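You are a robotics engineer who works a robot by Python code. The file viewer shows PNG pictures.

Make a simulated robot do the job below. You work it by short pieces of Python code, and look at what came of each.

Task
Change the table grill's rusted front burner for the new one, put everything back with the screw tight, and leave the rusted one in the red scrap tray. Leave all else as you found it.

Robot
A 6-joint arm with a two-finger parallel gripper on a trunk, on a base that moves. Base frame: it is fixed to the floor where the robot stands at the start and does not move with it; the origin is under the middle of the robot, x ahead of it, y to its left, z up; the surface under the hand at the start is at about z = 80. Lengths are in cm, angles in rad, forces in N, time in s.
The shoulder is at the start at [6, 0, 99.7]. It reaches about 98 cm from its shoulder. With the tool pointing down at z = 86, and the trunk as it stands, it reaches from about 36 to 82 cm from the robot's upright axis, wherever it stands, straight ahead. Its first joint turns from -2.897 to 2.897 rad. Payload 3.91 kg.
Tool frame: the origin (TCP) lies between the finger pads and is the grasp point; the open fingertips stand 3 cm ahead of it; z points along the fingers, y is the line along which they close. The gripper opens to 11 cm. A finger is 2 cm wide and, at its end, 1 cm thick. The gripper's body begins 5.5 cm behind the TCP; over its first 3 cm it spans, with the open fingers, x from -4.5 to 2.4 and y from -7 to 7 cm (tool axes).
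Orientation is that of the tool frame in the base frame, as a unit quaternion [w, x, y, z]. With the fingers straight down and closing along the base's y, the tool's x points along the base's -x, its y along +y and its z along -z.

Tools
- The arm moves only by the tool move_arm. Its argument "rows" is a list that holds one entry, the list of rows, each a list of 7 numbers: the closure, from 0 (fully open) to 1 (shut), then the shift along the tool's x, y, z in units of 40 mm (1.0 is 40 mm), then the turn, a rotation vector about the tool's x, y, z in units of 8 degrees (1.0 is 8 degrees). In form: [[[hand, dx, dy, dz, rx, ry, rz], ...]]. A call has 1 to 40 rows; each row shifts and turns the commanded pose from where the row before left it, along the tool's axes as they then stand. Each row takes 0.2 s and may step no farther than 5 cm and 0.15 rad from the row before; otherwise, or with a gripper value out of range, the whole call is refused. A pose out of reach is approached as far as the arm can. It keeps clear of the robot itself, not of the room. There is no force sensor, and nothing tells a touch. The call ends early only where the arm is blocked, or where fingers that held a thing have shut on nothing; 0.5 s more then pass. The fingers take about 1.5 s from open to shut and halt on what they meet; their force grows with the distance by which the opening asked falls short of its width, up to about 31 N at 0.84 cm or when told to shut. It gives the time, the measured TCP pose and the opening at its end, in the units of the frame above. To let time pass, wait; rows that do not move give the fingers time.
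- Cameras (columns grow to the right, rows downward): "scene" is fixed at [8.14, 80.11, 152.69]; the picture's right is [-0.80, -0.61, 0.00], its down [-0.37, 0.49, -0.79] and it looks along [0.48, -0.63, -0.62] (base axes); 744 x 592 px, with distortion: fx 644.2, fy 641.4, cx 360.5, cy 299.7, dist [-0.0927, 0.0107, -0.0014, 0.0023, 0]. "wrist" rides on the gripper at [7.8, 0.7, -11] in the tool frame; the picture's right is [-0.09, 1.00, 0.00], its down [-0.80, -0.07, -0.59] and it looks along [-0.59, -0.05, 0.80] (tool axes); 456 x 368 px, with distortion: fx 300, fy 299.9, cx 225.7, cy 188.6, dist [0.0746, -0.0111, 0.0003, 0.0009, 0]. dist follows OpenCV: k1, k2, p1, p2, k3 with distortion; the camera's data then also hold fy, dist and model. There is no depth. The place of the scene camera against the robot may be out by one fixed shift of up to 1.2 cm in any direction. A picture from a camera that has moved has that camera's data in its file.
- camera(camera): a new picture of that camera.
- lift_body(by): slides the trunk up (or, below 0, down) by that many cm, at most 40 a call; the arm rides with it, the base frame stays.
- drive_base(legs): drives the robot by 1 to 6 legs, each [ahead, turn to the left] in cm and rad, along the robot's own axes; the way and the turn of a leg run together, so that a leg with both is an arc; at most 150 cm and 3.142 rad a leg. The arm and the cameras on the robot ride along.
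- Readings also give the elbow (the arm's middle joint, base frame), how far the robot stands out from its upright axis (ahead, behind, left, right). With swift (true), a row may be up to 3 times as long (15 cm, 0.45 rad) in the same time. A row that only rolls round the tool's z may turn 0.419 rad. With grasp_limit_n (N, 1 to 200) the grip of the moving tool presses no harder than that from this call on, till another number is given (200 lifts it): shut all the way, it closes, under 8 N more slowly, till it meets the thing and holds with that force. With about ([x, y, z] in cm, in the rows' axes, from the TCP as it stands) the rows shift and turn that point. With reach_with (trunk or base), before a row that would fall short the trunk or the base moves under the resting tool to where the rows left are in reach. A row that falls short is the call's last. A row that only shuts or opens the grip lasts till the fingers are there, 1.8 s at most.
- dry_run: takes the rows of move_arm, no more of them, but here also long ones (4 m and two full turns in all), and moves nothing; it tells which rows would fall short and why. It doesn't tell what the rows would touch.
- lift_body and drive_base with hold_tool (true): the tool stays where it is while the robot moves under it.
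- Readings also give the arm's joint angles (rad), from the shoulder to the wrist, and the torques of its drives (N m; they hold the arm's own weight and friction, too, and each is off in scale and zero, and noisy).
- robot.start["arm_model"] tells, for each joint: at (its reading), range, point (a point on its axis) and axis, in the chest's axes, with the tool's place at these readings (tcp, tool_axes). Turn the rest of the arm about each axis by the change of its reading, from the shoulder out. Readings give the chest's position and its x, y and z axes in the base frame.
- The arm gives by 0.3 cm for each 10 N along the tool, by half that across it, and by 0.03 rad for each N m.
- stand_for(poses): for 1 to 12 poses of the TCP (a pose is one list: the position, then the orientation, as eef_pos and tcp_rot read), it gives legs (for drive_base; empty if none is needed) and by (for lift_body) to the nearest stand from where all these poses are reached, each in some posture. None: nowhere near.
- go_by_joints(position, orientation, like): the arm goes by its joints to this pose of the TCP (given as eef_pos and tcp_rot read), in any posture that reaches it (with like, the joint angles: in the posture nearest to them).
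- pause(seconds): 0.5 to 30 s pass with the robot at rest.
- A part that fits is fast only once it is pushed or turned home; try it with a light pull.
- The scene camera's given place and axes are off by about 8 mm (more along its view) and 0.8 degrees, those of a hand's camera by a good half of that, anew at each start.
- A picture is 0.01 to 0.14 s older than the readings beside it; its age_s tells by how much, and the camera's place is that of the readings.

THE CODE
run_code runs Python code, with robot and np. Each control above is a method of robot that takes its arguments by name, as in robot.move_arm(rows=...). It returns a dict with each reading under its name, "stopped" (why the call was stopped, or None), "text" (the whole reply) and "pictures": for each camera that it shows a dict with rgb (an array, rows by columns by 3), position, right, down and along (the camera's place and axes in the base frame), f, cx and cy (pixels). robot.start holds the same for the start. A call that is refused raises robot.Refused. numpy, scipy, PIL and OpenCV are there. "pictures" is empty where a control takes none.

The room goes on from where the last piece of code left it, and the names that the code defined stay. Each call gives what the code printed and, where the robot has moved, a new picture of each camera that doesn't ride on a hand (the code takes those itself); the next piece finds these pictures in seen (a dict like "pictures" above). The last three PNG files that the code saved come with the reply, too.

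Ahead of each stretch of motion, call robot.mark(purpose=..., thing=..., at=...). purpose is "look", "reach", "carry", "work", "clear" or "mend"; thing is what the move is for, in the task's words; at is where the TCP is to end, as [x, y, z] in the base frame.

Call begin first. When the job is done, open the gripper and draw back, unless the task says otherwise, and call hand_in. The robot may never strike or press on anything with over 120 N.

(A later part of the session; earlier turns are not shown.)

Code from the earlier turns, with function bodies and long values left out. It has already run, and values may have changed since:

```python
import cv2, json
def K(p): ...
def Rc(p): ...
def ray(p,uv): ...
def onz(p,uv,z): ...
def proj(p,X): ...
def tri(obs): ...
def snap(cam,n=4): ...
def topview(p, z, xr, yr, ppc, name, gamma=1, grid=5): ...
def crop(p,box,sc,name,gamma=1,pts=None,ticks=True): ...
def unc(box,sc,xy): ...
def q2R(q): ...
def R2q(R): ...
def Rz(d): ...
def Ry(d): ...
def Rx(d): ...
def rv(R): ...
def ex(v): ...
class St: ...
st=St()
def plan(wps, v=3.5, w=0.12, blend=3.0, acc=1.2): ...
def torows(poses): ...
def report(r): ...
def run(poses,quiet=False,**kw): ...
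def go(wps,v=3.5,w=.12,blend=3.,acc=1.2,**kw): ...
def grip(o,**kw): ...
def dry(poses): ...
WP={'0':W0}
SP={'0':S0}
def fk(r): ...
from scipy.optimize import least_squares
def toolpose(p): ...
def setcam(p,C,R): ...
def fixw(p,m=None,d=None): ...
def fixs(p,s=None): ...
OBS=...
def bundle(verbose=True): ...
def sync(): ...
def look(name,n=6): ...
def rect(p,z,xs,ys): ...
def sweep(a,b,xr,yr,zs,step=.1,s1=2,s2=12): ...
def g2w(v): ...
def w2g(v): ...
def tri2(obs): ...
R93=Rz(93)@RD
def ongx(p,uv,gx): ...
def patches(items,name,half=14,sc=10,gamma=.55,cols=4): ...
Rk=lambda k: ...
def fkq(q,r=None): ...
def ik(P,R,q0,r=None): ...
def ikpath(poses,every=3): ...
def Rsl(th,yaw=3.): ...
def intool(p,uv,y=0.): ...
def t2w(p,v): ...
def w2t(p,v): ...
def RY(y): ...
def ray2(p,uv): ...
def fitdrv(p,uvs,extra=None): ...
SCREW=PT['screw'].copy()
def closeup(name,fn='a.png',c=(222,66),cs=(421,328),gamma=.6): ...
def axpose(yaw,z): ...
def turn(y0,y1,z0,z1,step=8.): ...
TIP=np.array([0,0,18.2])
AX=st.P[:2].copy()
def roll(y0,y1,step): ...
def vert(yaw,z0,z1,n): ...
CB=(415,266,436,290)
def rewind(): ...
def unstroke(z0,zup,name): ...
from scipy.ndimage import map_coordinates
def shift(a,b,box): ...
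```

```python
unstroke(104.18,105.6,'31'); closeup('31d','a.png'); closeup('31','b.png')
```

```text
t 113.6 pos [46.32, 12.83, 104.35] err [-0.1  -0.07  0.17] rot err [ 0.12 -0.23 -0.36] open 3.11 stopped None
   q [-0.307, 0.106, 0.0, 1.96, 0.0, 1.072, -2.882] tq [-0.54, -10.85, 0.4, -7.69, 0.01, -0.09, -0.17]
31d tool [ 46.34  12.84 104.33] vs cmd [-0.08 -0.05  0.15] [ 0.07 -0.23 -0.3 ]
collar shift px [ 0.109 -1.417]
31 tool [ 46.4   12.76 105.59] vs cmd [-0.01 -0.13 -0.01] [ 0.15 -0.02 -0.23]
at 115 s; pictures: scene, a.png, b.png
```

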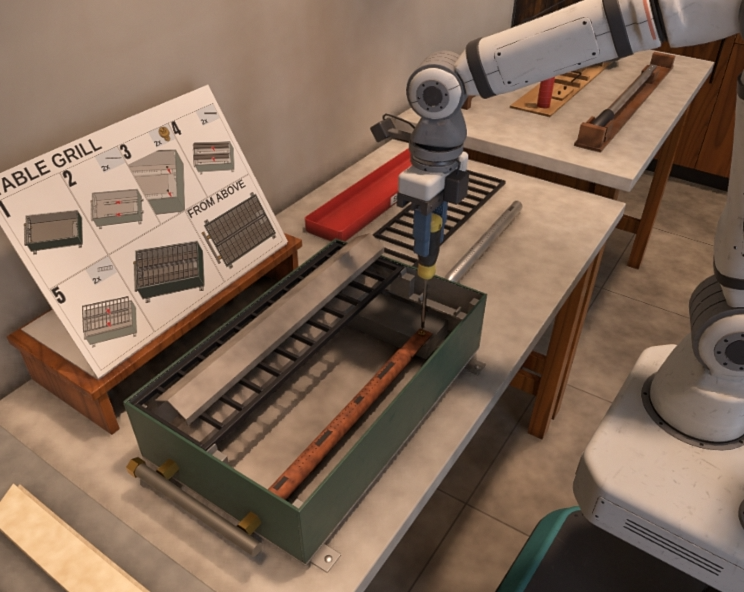

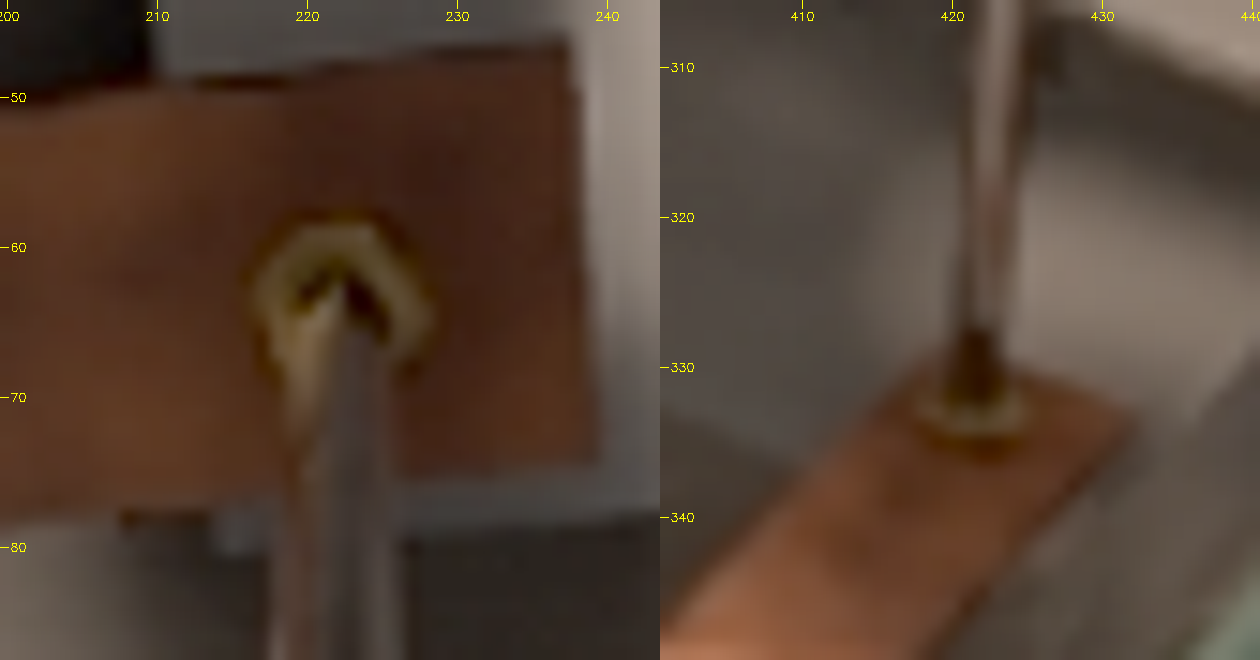

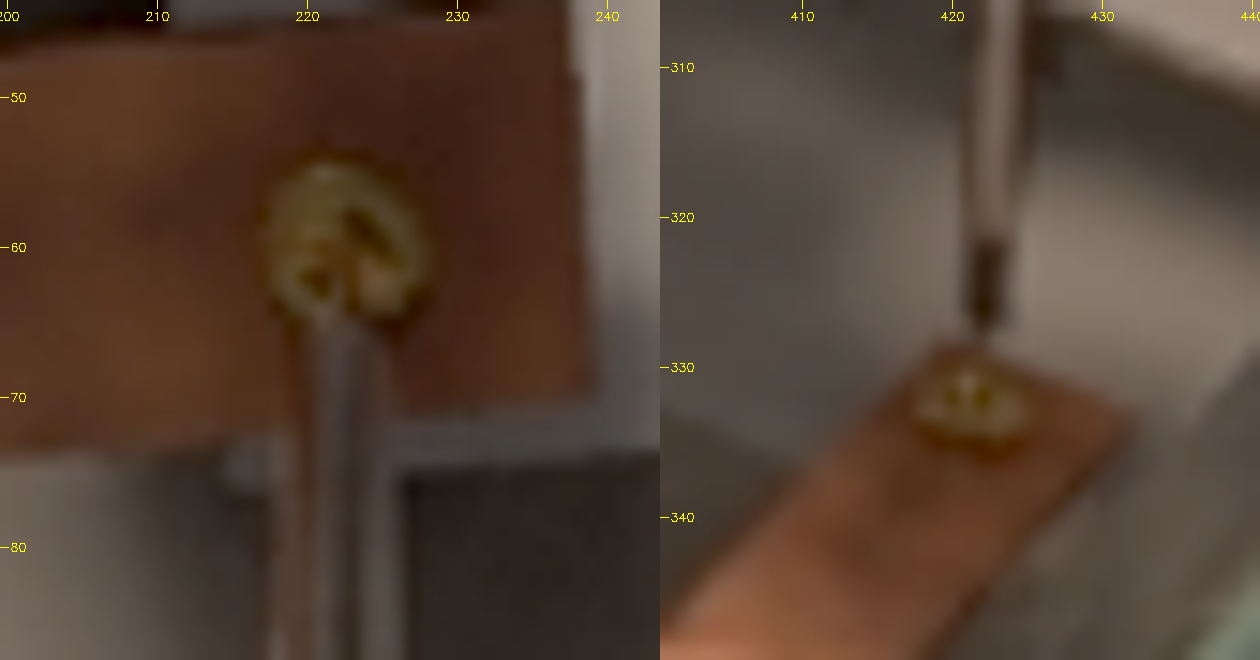

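```python
unstroke(104.2,105.65,'32'); closeup('32d','a.png'); closeup('32','b.png')
```

```text
t 122.7 pos [46.51, 12.92, 104.18] err [ 0.09  0.02 -0.02] rot err [ 0.12 -0.23 -0.25] open 3.11 stopped None
   q [-0.309, 0.105, 0.0, 1.962, 0.0, 1.072, -2.882] tq [0.22, -10.85, 0.06, -8.74, -0.19, -0.02, -0.07]
32d tool [ 46.41  12.91 104.27] vs cmd [-0.01  0.02  0.07] [ 0.08 -0.19 -0.25]
collar shift px [ 0.217 -1.275]
32 tool [ 46.32  12.8  105.6 ] vs cmd [-0.09 -0.09 -0.05] [ 0.05 -0.18 -0.28]
at 124 s; pictures: scene, a.png, b.png
```

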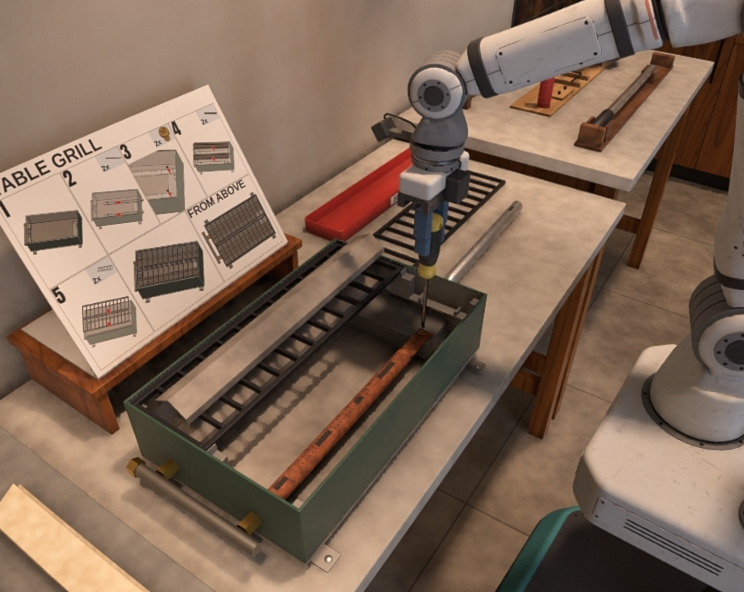

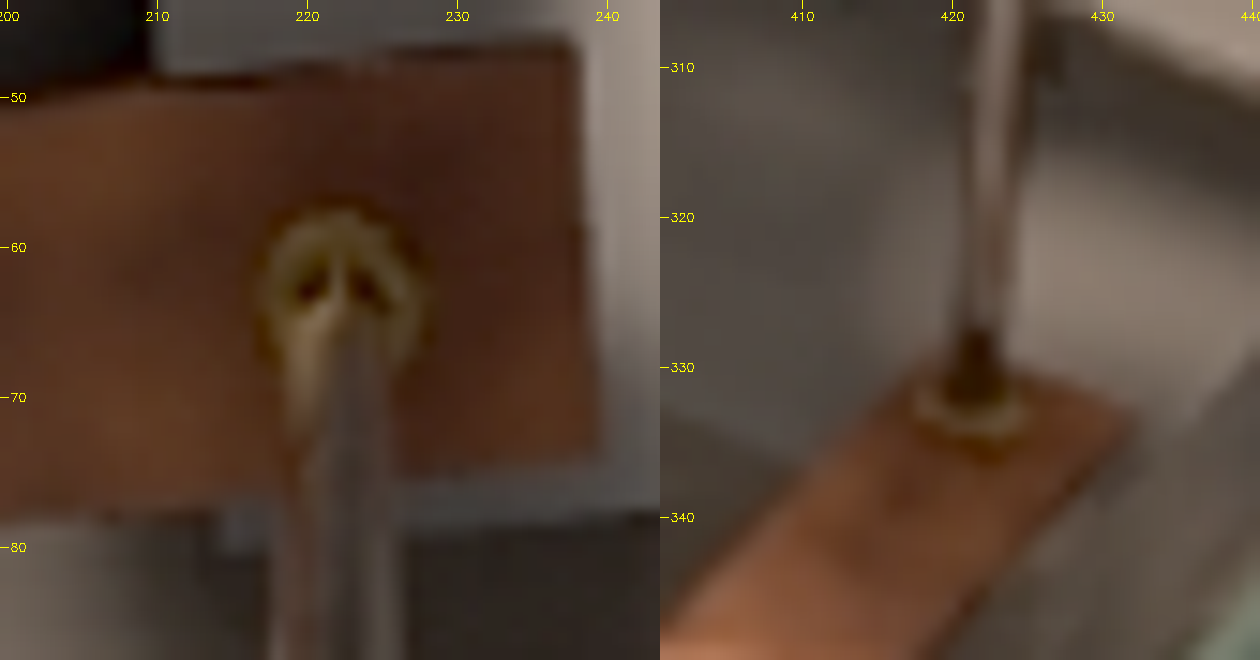

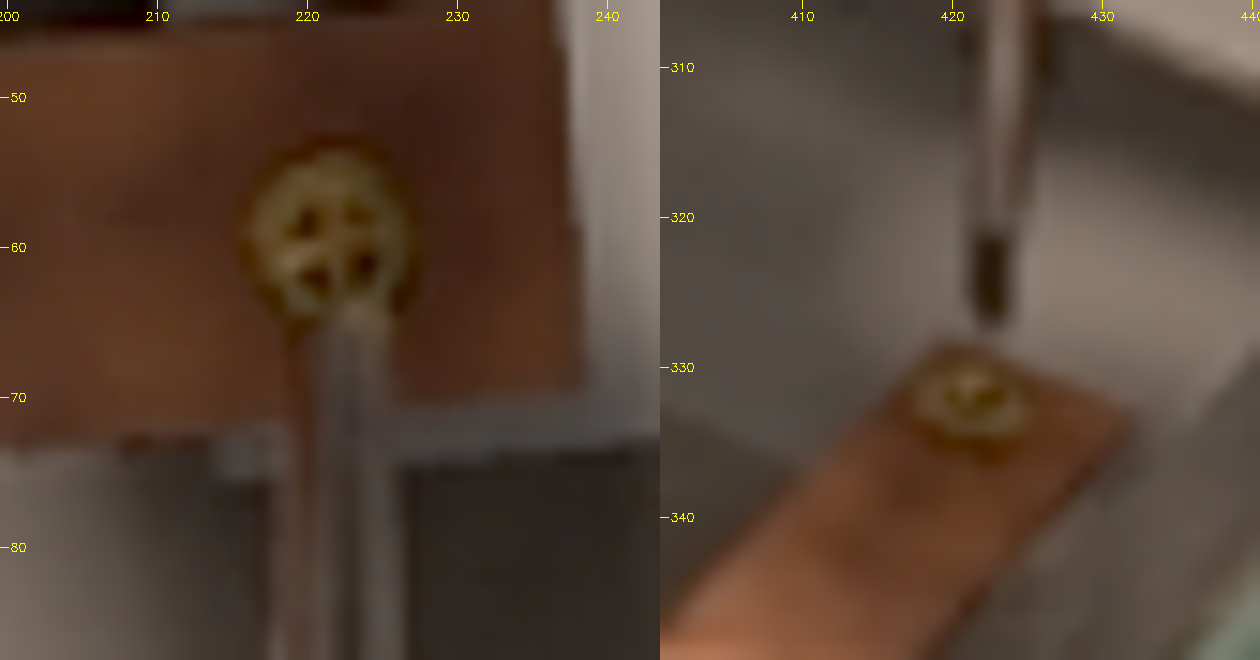

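```python
SDR=Rsl(24,3.5); SDP=np.array([40.98,-27.1,82.3])
def sd_down_path(piv=2.0,L=16.2):
    af=np.radians(19.3); tf=np.array([L*np.sin(af),0,piv+L*np.cos(af)]); tipw=SDP+SDR@tf
    return tipw,[tipw-SDR@np.array([L*np.sin(a),0,piv+L*np.cos(a)]) for a in np.linspace(0,af,4)]
tipw,arc=sd_down_path(); print(tipw,arc)
ps=plan([((AX[0],AX[1],113.3),RY(165),0),((44.5,-3,113),RY(110),0),((41.5,-24,99),Rsl(45,3.5),0),(arc[0]+(0,0,.8),SDR,0,2.)],v=3.5,w=.14,blend=3,acc=.8)
print(np.array([P+R@TIP for P,R,o in ps])[::2].round(1)); ikpath(ps,6)
robot.mark(purpose='carry',thing='screwdriver',at=list(SDP))
run(ps)
p=look('33'); print(intool(p,(222,63)))
go([(a,SDR,0) for a in arc],v=.9,acc=.3,blend=1)
p=look('34'); crop(p,(120,0,340,250),3.5,'a.png',gamma=.7); crop(SP['34'],(500,190,620,300),7,'b.png',gamma=.7)
```

```text
[ 42.077 -45.039  80.159] [array([ 41.062, -28.444,  87.562]), array([ 41.023, -27.8  ,  85.862]), array([ 40.995, -27.35 ,  84.101]), array([ 40.98, -27.1 ,  82.3 ])]
[[ 46.4  12.9  87.8]
 [ 46.4  12.9  90.7]
 [ 46.3  11.7  94.7]
 [ 45.8   7.5  95. ]
 [ 45.2   3.   94.9]
 [ 44.7  -1.7  94.7]
 [ 44.4 -10.4  92.1]
 [ 44.  -19.7  89.4]
 [ 43.3 -28.6  87.4]
 [ 42.4 -36.5  85.9]
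 [ 42.2 -40.2  84. ]
 [ 42.1 -42.9  82.3]
 [ 42.1 -44.8  81.1]]
0 [ 46.4  12.9 106. ] [-0.31  0.09  0.    1.93  0.    1.12 -2.87] 0.0
6 [ 45.8   7.5 113.2] [-0.18 -0.    0.    1.84  0.    1.31 -2.37] 0.0
12 [ 43.9  -7.4 110. ] [ 0.11 -0.06  0.    1.99 -0.17  1.17 -1.91] 0.0
18 [ 41.6 -23.7  98.7] [ 0.26  0.13  0.    2.31 -1.17  0.82 -1.01] 0.0
24 [ 41.1 -28.3  88.7] [ 0.28  0.52  0.    2.39 -1.8   1.08 -0.24] 0.0
25 [ 41.1 -28.4  88.4] [ 0.28  0.54  0.    2.39 -1.82  1.09 -0.22] 0.0
t 129.4 pos [40.96, -28.33, 88.22] err [-0.1   0.11 -0.14] rot err [ 0.13 -0.06 -0.47] open 3.11 stopped None
   q [0.279, 0.541, 0.0, 2.395, -1.81, 1.093, -0.218] tq [-0.22, -17.32, 0.12, -4.74, -0.36, 1.29, -0.11]
33 tool [ 40.87 -28.43  88.25] vs cmd [-0.19  0.02 -0.11] [ 0.05 -0.08 -0.41]
[-0.001  0.    18.51 ]
t 131.8 pos [40.78, -27.04, 82.13] err [-0.2   0.06 -0.17] rot err [-1.04 -0.09 -0.47] open 3.15 stopped None
   q [0.237, 0.728, 0.0, 2.374, -1.845, 1.159, -0.042] tq [0.23, -16.89, 0.37, -3.11, -0.22, -0.04, -0.19]
34 tool [ 40.75 -27.04  82.21] vs cmd [-0.23  0.06 -0.09] [-1.07 -0.07 -0.46]
at 132 s; pictures: scene, a.png, b.png
```

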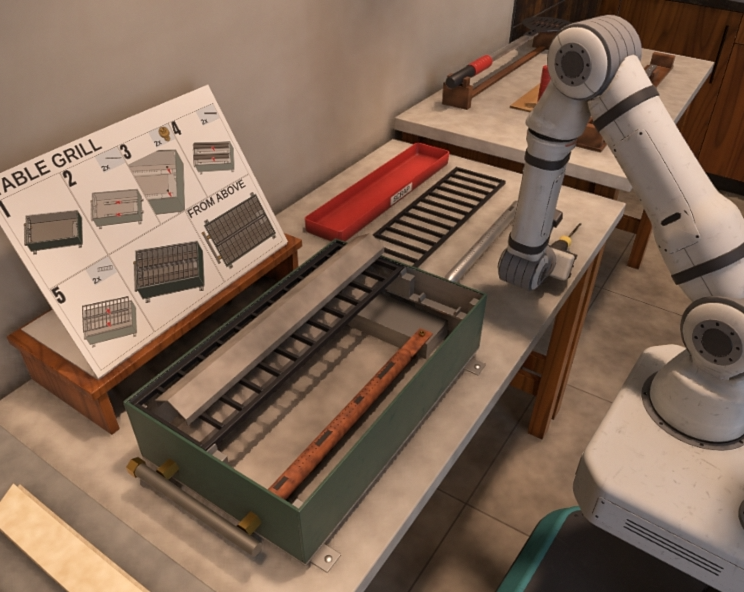

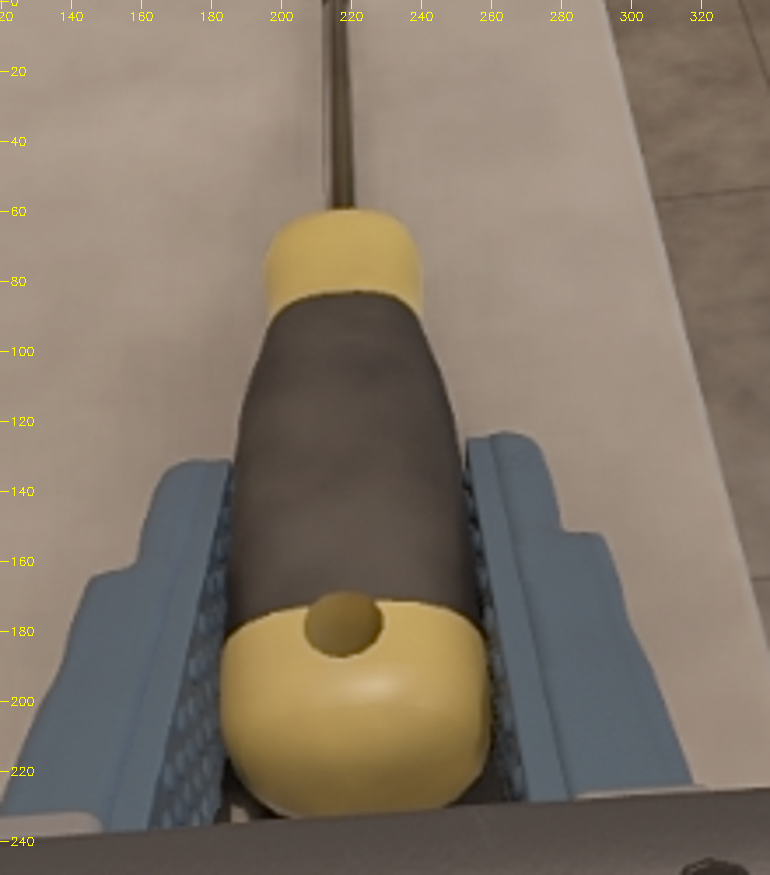

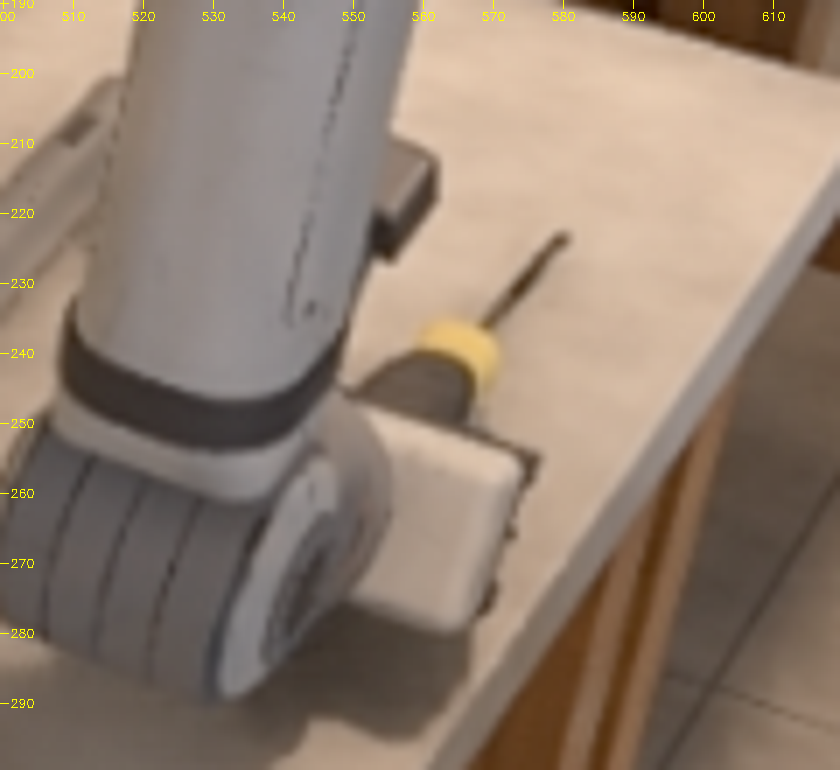

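```python
robot.mark(purpose='clear',thing='screwdriver',at=[41,-25,89])
grip(4.8); p=look('34o'); crop(p,(120,0,340,250),3,'b.png',gamma=.7)
robot.mark(purpose='reach',thing='screw',at=[SCREW[0],SCREW[1],88.9])
go([((40.9,-25.5,88.5),Rsl(27,3.5),4.8),((43,-10,99),Rsl(72),3),((SCREW[0],SCREW[1],100),R93,2.4),((SCREW[0],SCREW[1],91),R93,2.4,2.)],v=3.8,w=.14,blend=3.5,acc=.8)
p=look('35',10); crop(p,(140,40,310,200),6,'a.png',gamma=.6,pts=[SCREW+(0,0,.3)]); print(w2t(p,SCREW+(0,0,.3)))
```

```text
t 132.6 pos [40.72, -26.96, 82.24] err [-0.26  0.14 -0.06] rot err [-0.1   0.16 -0.42] open 4.77 stopped None
   q [0.243, 0.719, 0.0, 2.375, -1.847, 1.138, -0.051] tq [0.73, -18.53, 0.15, -3.55, -0.15, 0.94, -0.19]
34o tool [ 40.71 -27.05  82.21] vs cmd [-0.27  0.05 -0.09] [ 0.02  0.09 -0.42]
t 137.3 pos [46.35, 12.9, 90.81] err [-0.12  0.08 -0.19] rot err [-0.25  0.24 -0.41] open 2.33 stopped None
   q [-0.309, 0.297, 0.0, 2.129, -0.005, 0.717, -1.304] tq [0.05, -14.62, 0.1, -8.04, -0.22, -0.04, -0.09]
35 tool [46.44 12.89 90.87] vs cmd [-0.02  0.07 -0.13] [-0.21  0.1  -0.42]
[ 0.053 -0.026  4.546]
at 137 s; pictures: scene, b.png, a.png
```

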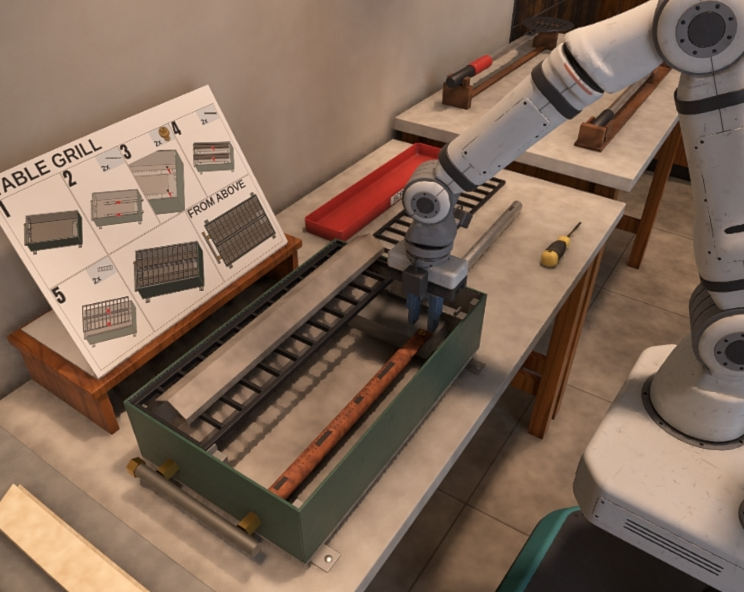

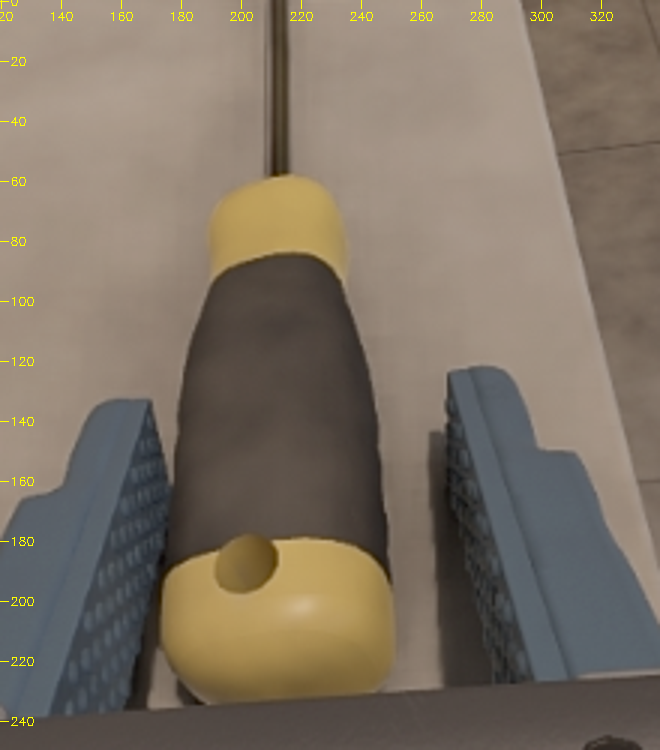

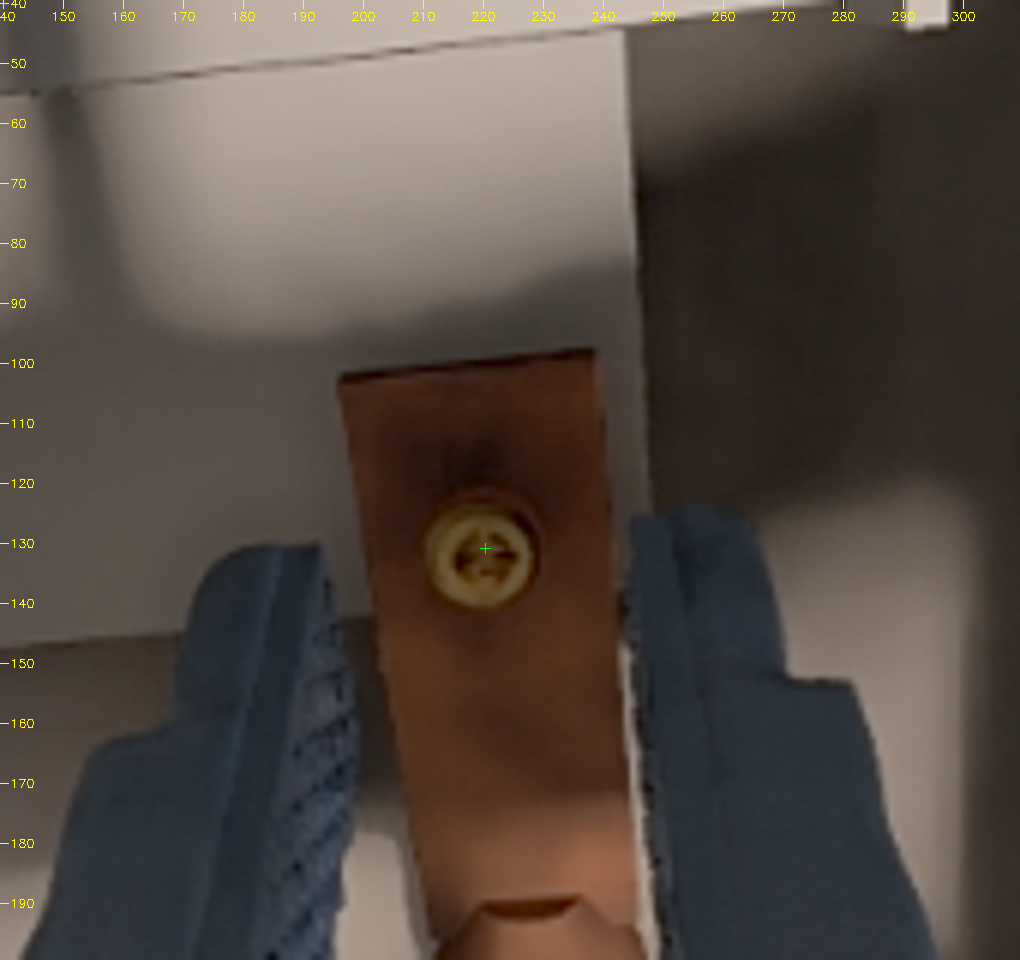

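```python
OBS['tabA']+=[('35',(238.5,99)),('32',(238.7,69.3))]; OBS['tabB']+=[('35',(195.7,103.5))]
PT=bundle(False); print(PT['screw'],PT['tabA'],PT['tabB'],PT['ledge'])
p=WP['35']; hd=onz(p,(219.6,132.3),86.4); print(hd, p['T'][0])
def nudge(p,target,R=None):
    # command that brings the measured tool pose to target
    return st.P+(np.array(target)-p['T'][0])
ZT=(PT['tabA'][2]+PT['tabB'][2])/2
go([(nudge(p,(hd[0],hd[1],ZT+3.2)),None,2.0)],v=.8,acc=.3)
p=look('36',10); crop(p,(160,90,280,200),8,'a.png',gamma=.6,pts=[hd]); print(w2t(p,hd))
crop(SP['36'],(395,300,450,355),14,'b.png',gamma=.6)
```

```text
m [-0.443  0.203  0.427] [-0.323 -0.335  0.494] sd [0.052 0.029 0.063] [0.074 0.123 0.09 ]
s [-0.225 -0.127  0.307] [ 0.028 -0.114 -0.438] fo [-0.038  0.082  0.005] cost 18.299605927143332
[46.473 12.817 86.045] [45.371 11.298 85.724] [47.714 11.418 85.748] [44.818 13.753 85.369]
[46.495 12.852 86.4  ] [46.428 12.872 90.872]
t 138.8 pos [46.58, 12.94, 89.01] err [ 0.05  0.14 -0.05] rot err [-0.08 -0.08 -0.32] open 2.06 stopped None
   q [-0.309, 0.335, 0.0, 2.142, -0.003, 0.665, -1.306] tq [0.36, -15.43, 0.12, -7.25, -0.23, -0.08, -0.08]
36 tool [46.56 12.92 88.96] vs cmd [ 0.03  0.13 -0.11] [-0.11 -0.07 -0.39]
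[0.065 0.074 2.557]
at 139 s; pictures: scene, a.png, b.png
```

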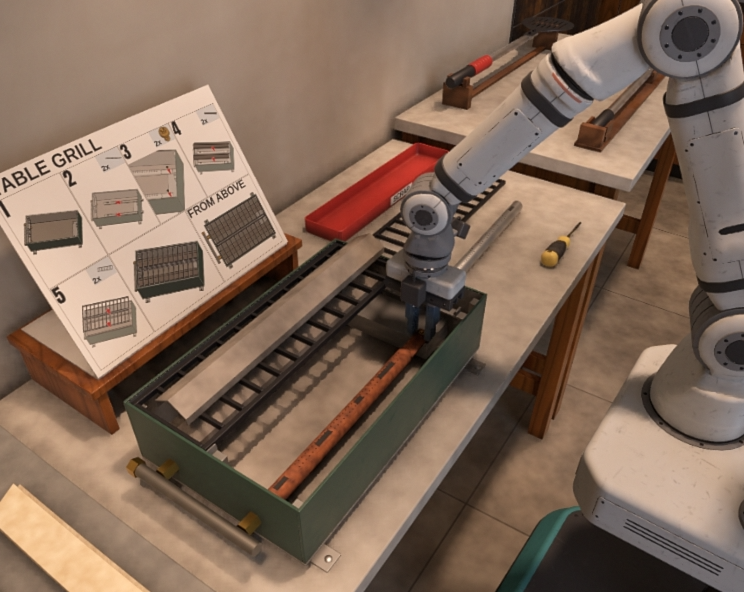

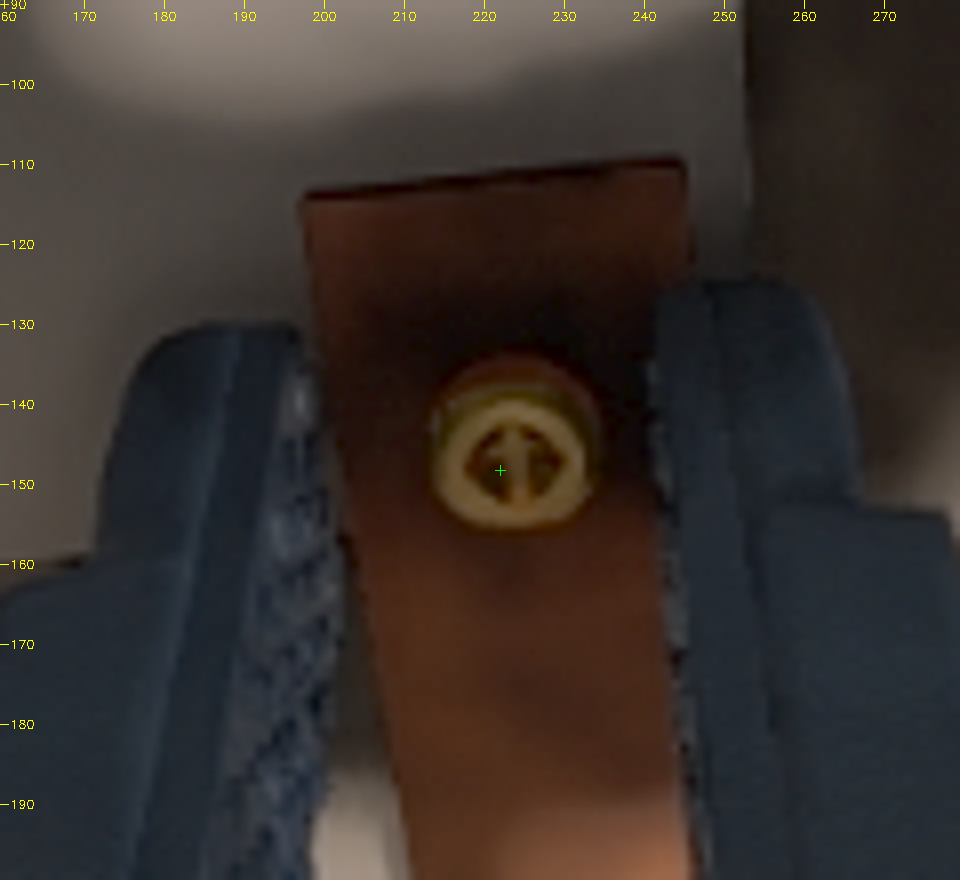

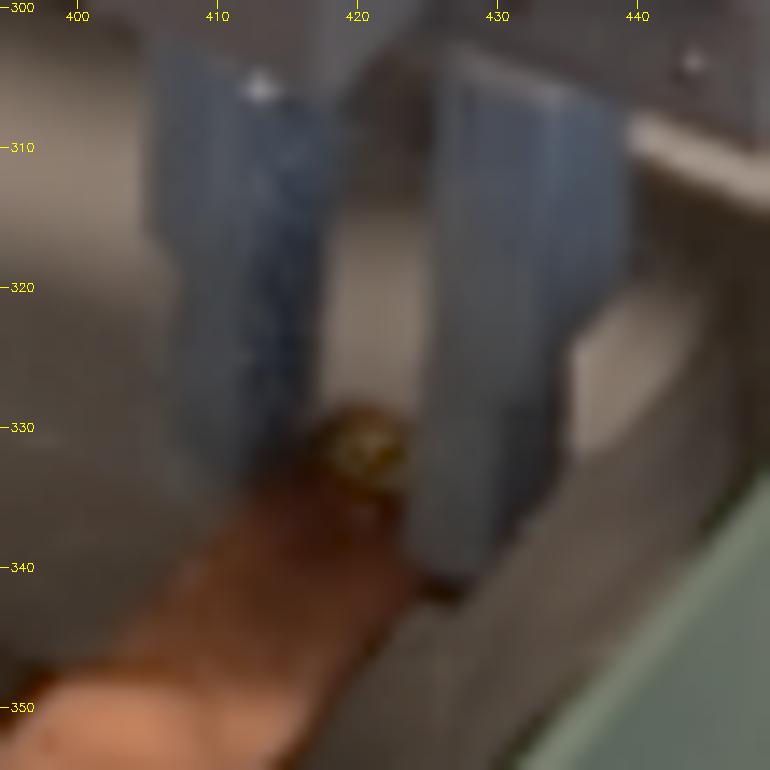

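```python
P=st.P+st.R@np.array([0.03,.12,.08])
run([(P,st.R,1.5),(P,st.R,0)],grasp_limit_n=10)
p=look('37',10); crop(p,(160,90,280,200),6,'a.png',gamma=.6); SCREW_GRIP=p['T']
robot.mark(purpose='carry',thing='screw',at=[59.66,-.72,83.7])
go([(st.P+(0,0,1.5),None,0)],v=.4,acc=.2)
p=look('38',10); crop(p,(160,90,280,200),6,'b.png',gamma=.6)
crop(SP['38'],(395,300,450,355),14,'c.png',gamma=.6)
```

```text
t 139.8 pos [46.38, 12.72, 88.74] err [-0.03 -0.04 -0.24] rot err [-0.08 -0.08 -0.32] open 1.01 stopped None
   q [-0.307, 0.333, 0.0, 2.145, -0.002, 0.66, -1.307] tq [0.47, -16.1, 0.36, -8.11, -0.25, 0.02, -0.13]
37 tool [46.43 12.79 88.88] vs cmd [ 0.02  0.03 -0.1 ] [-0.08 -0.15 -0.44]
t 141.6 pos [46.39, 12.86, 90.35] err [-0.02  0.1  -0.13] rot err [-0.08 -0.08 -0.32] open 1.01 stopped None
   q [-0.309, 0.304, 0.0, 2.138, -0.002, 0.698, -1.306] tq [-0.39, -14.84, 0.33, -7.44, -0.27, -0.05, -0.06]
38 tool [46.38 12.87 90.35] vs cmd [-0.03  0.11 -0.14] [-0.08 -0.09 -0.41]
at 142 s; pictures: scene, a.png, b.png, c.png
```

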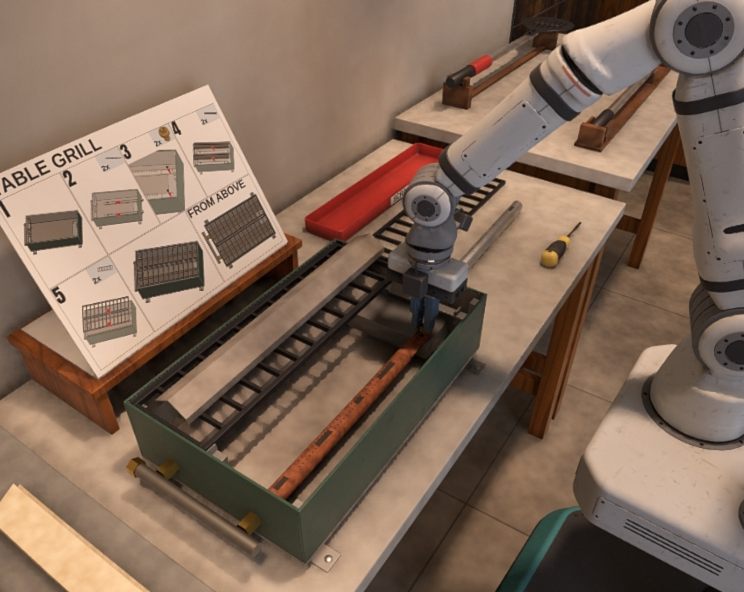

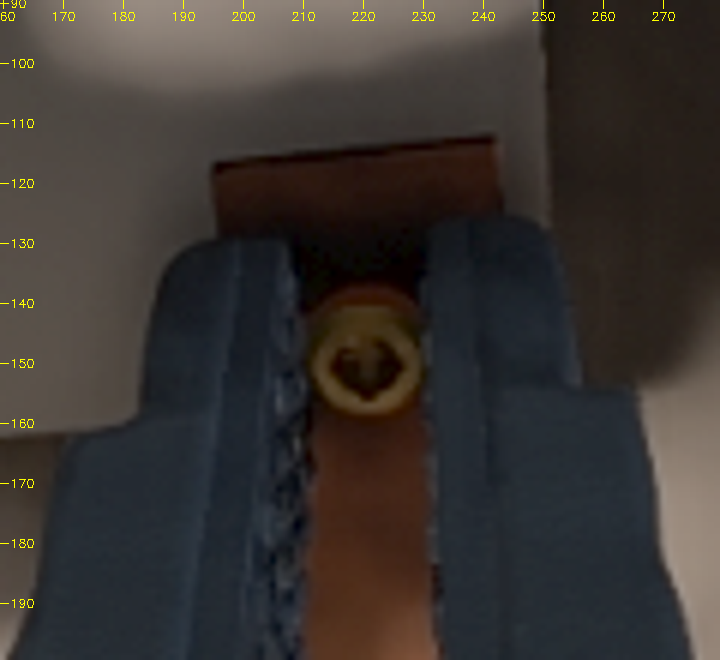

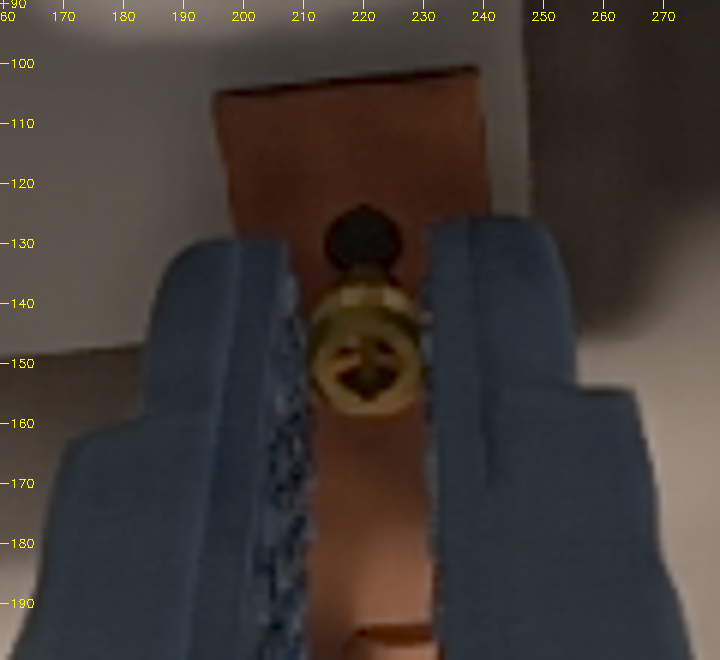

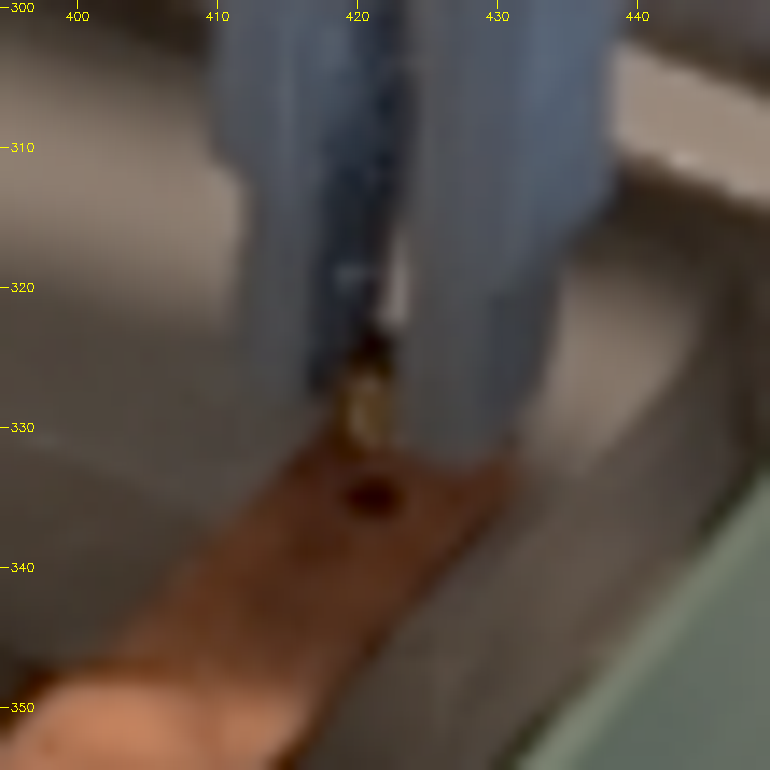

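```python
p=WP['38']; HOLE=onz(p,(220,130),ZT); print(HOLE, tri([(p,(220,130)),(SP['38'],(421.2,335))]))
print('screw head in tool',w2t(WP['37'],onz(WP['37'],(220.4,150.6),86.4)))
REST=PT['rest'].copy(); print(REST)
sync()
go([((st.P[0],st.P[1],98.5),R93,0),((51,0.5,98.5),R93,0),((REST[0],REST[1],94),R93,0),((REST[0],REST[1],85.3),R93,0,2)],v=3,blend=2.5,acc=.7)
p=look('39',10); crop(p,(160,90,280,200),8,'a.png',gamma=.6,pts=[REST,t2w(p,(0,0,p['T'][0][2]-REST[2]))])
```

```text
[46.442 12.79  85.736] (array([46.444, 12.796, 85.726]), array([0., 0.]))
screw head in tool [-0.016 -0.016  2.48 ]
[59.655 -0.725 80.62 ]
t 145.5 pos [59.75, -0.75, 85.34] err [ 0.09 -0.03  0.04] rot err [0.   0.   0.08] open 1.01 stopped None
   q [0.016, 0.604, 0.0, 1.794, 0.003, 0.745, -1.642] tq [0.29, -21.59, 0.23, -7.8, -0.25, -0.03, -0.14]
39 tool [59.65 -0.76 85.3 ] vs cmd [-0.   -0.03  0.  ] [0.07 0.05 0.04]
at 146 s; pictures: scene, a.png
```

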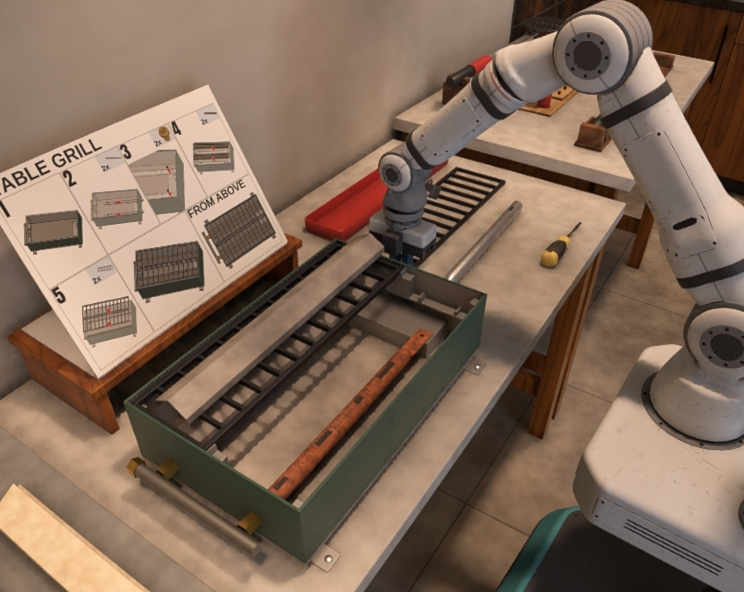

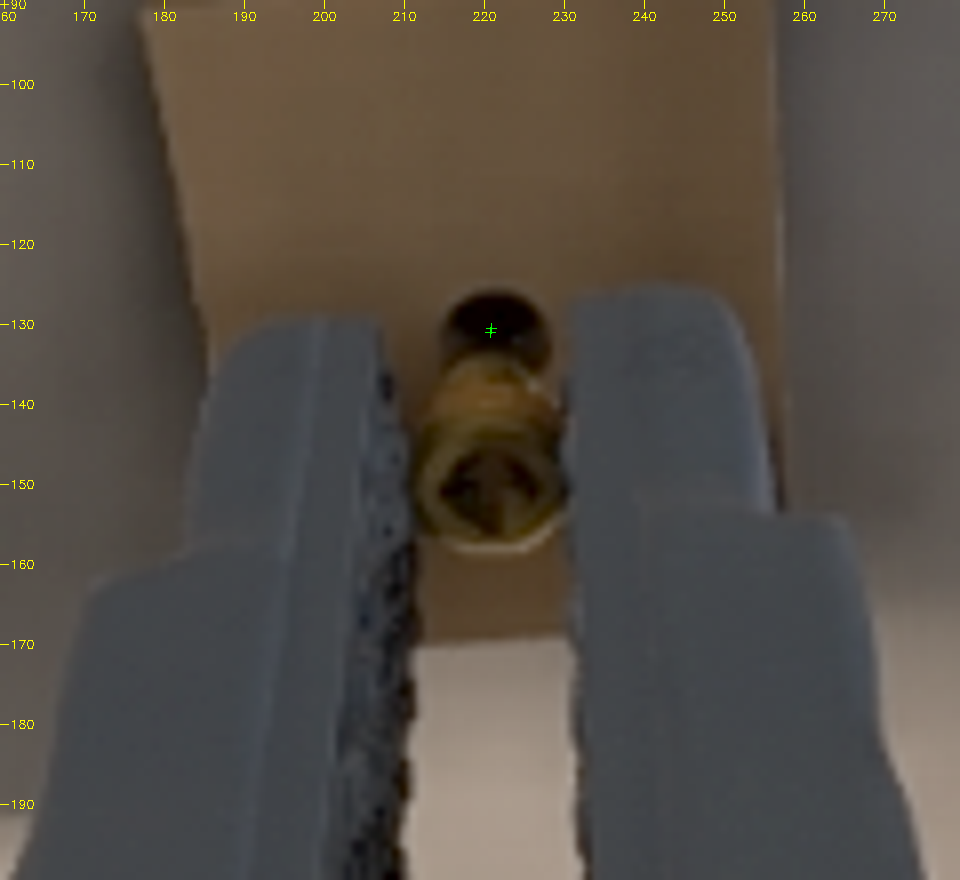

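```python
h=onz(p,(221.6,131.7),REST[2]); print(h,w2t(p,h))
go([(nudge(p,(h[0],h[1],84.6)),None,0)],v=.4,acc=.2)
p=look('40',10); crop(p,(190,115,250,170),14,'a.png',gamma=.6,pts=[t2w(p,(0,0,p['T'][0][2]-REST[2]))])
def track(a,b,box):
    A,B=[cv2.GaussianBlur(np.log(x['rgb'].astype(float)+20),(0,0),1.) for x in (a,b)]; A=A[...,0]-A[...,2];B=B[...,0]-B[...,2]
    return A,B
print(w2t(p,h))
```

```text
[59.616 -0.684 80.62 ] [-0.071  0.027  4.683]
t 146.6 pos [59.6, -0.7, 84.51] err [-0.02 -0.05 -0.09] rot err [0.   0.   0.08] open 1.01 stopped None
   q [0.014, 0.614, 0.0, 1.798, 0.003, 0.73, -1.641] tq [0.11, -21.58, 0.42, -8.01, -0.19, -0.06, -0.16]
40 tool [59.63 -0.68 84.62] vs cmd [ 0.01 -0.03  0.02] [0.09 0.05 0.02]
[0.014 0.011 3.995]
at 147 s; pictures: scene, a.png
```

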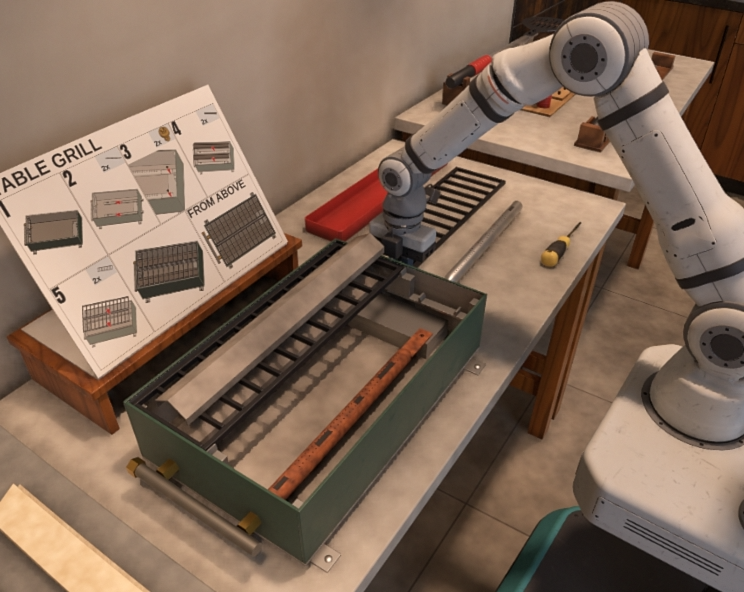

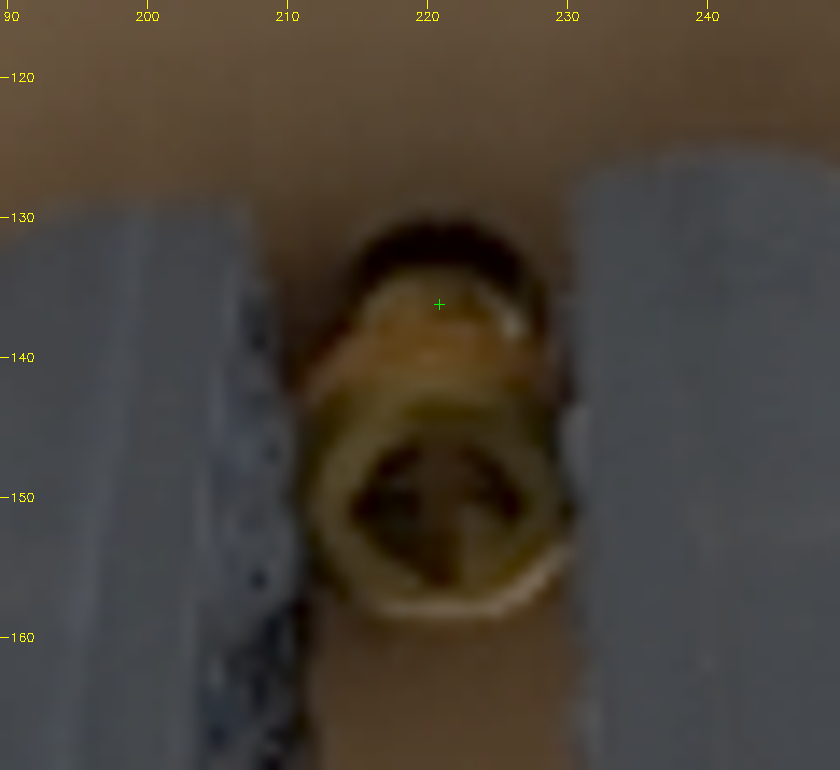

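```python
go([(st.P+(0,0,-.72),None,0)],v=.3,acc=.15)
p=look('41',10); crop(p,(190,115,250,170),14,'a.png',gamma=.6,pts=[t2w(p,(0,0,p['T'][0][2]-REST[2]))]); print(w2t(p,h))
```

```text
t 147.9 pos [59.66, -0.51, 83.99] err [0.04 0.14 0.11] rot err [0.   0.   0.08] open 1.01 stopped None
   q [0.012, 0.627, 0.0, 1.799, 0.003, 0.716, -1.639] tq [-0.47, -21.26, 0.36, -7.56, -0.18, -0.04, -0.09]
41 tool [59.65 -0.56 83.93] vs cmd [0.03 0.09 0.05] [0.05 0.01 0.04]
[0.124 0.045 3.305]
at 148 s; pictures: scene, a.png
```

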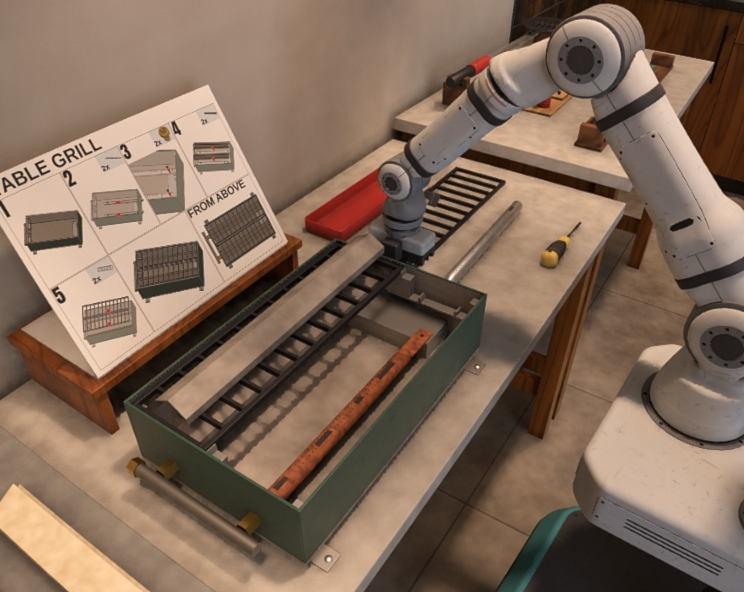

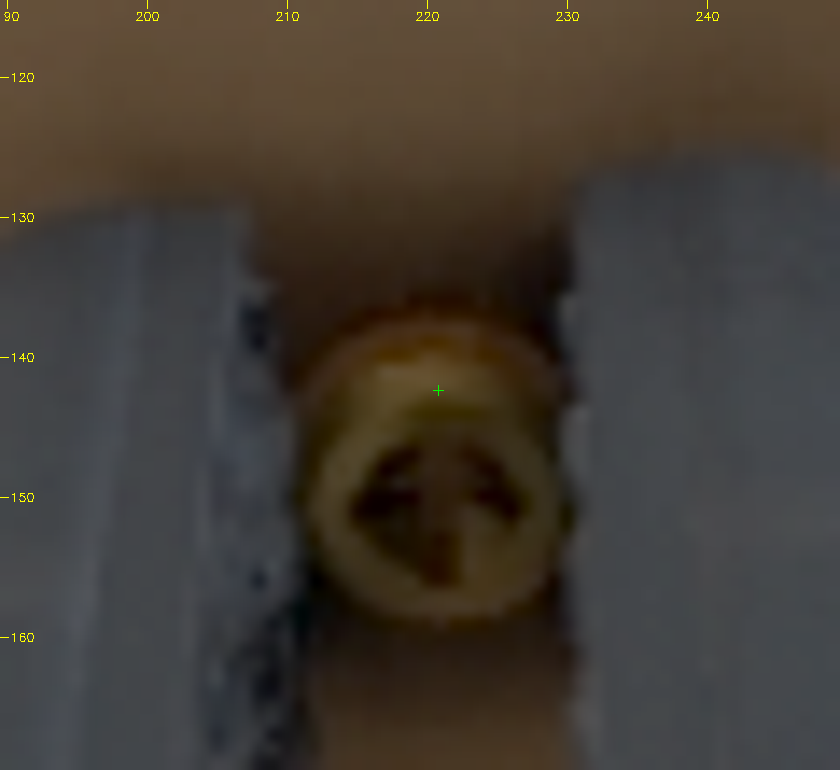

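```python
SCREW_PARK=WP['41']['T']
robot.mark(purpose='clear',thing='screw',at=[59.65,-.6,94])
grip(2.2,grasp_limit_n=200); p=look('42',6); crop(p,(170,100,270,190),6,'b.png',gamma=.6)
sync()
robot.mark(purpose='reach',thing='rusted burner',at=list(g2w((0.1,2.5,87.5))))
go([((59.65,-.7,96),R93,2.2),((52,6,102),R93,4),(g2w((0.1,3.2,104)),R93,4.6)],v=3.8,blend=3.5,acc=.8)
p=look('43',16); crop(p,(130,0,330,250),4.5,'a.png',gamma=.6)
```

```text
t 148.7 pos [59.75, -0.77, 83.76] err [ 0.13 -0.12 -0.12] rot err [0.   0.   0.08] open 2.24 stopped None
   q [0.014, 0.627, 0.0, 1.801, 0.003, 0.714, -1.641] tq [-0.27, -21.51, 0.13, -7.83, -0.24, 0.04, -0.11]
42 tool [59.67 -0.69 83.81] vs cmd [ 0.05 -0.04 -0.06] [0.08 0.02 0.06]
t 153.0 pos [45.38, 32.63, 104.06] err [-0.05 -0.02  0.06] rot err [-0.16 -0.    0.08] open 4.46 stopped None
   q [-0.691, 0.314, 0.0, 1.688, -0.002, 1.141, -0.93] tq [-0.35, -16.95, 0.37, -9.52, -0.15, -0.03, -0.09]
43 tool [ 45.4   32.62 104.02] vs cmd [-0.03 -0.04  0.02] [-0.12  0.01 -0.03]
at 153 s; pictures: scene, b.png, a.png
```

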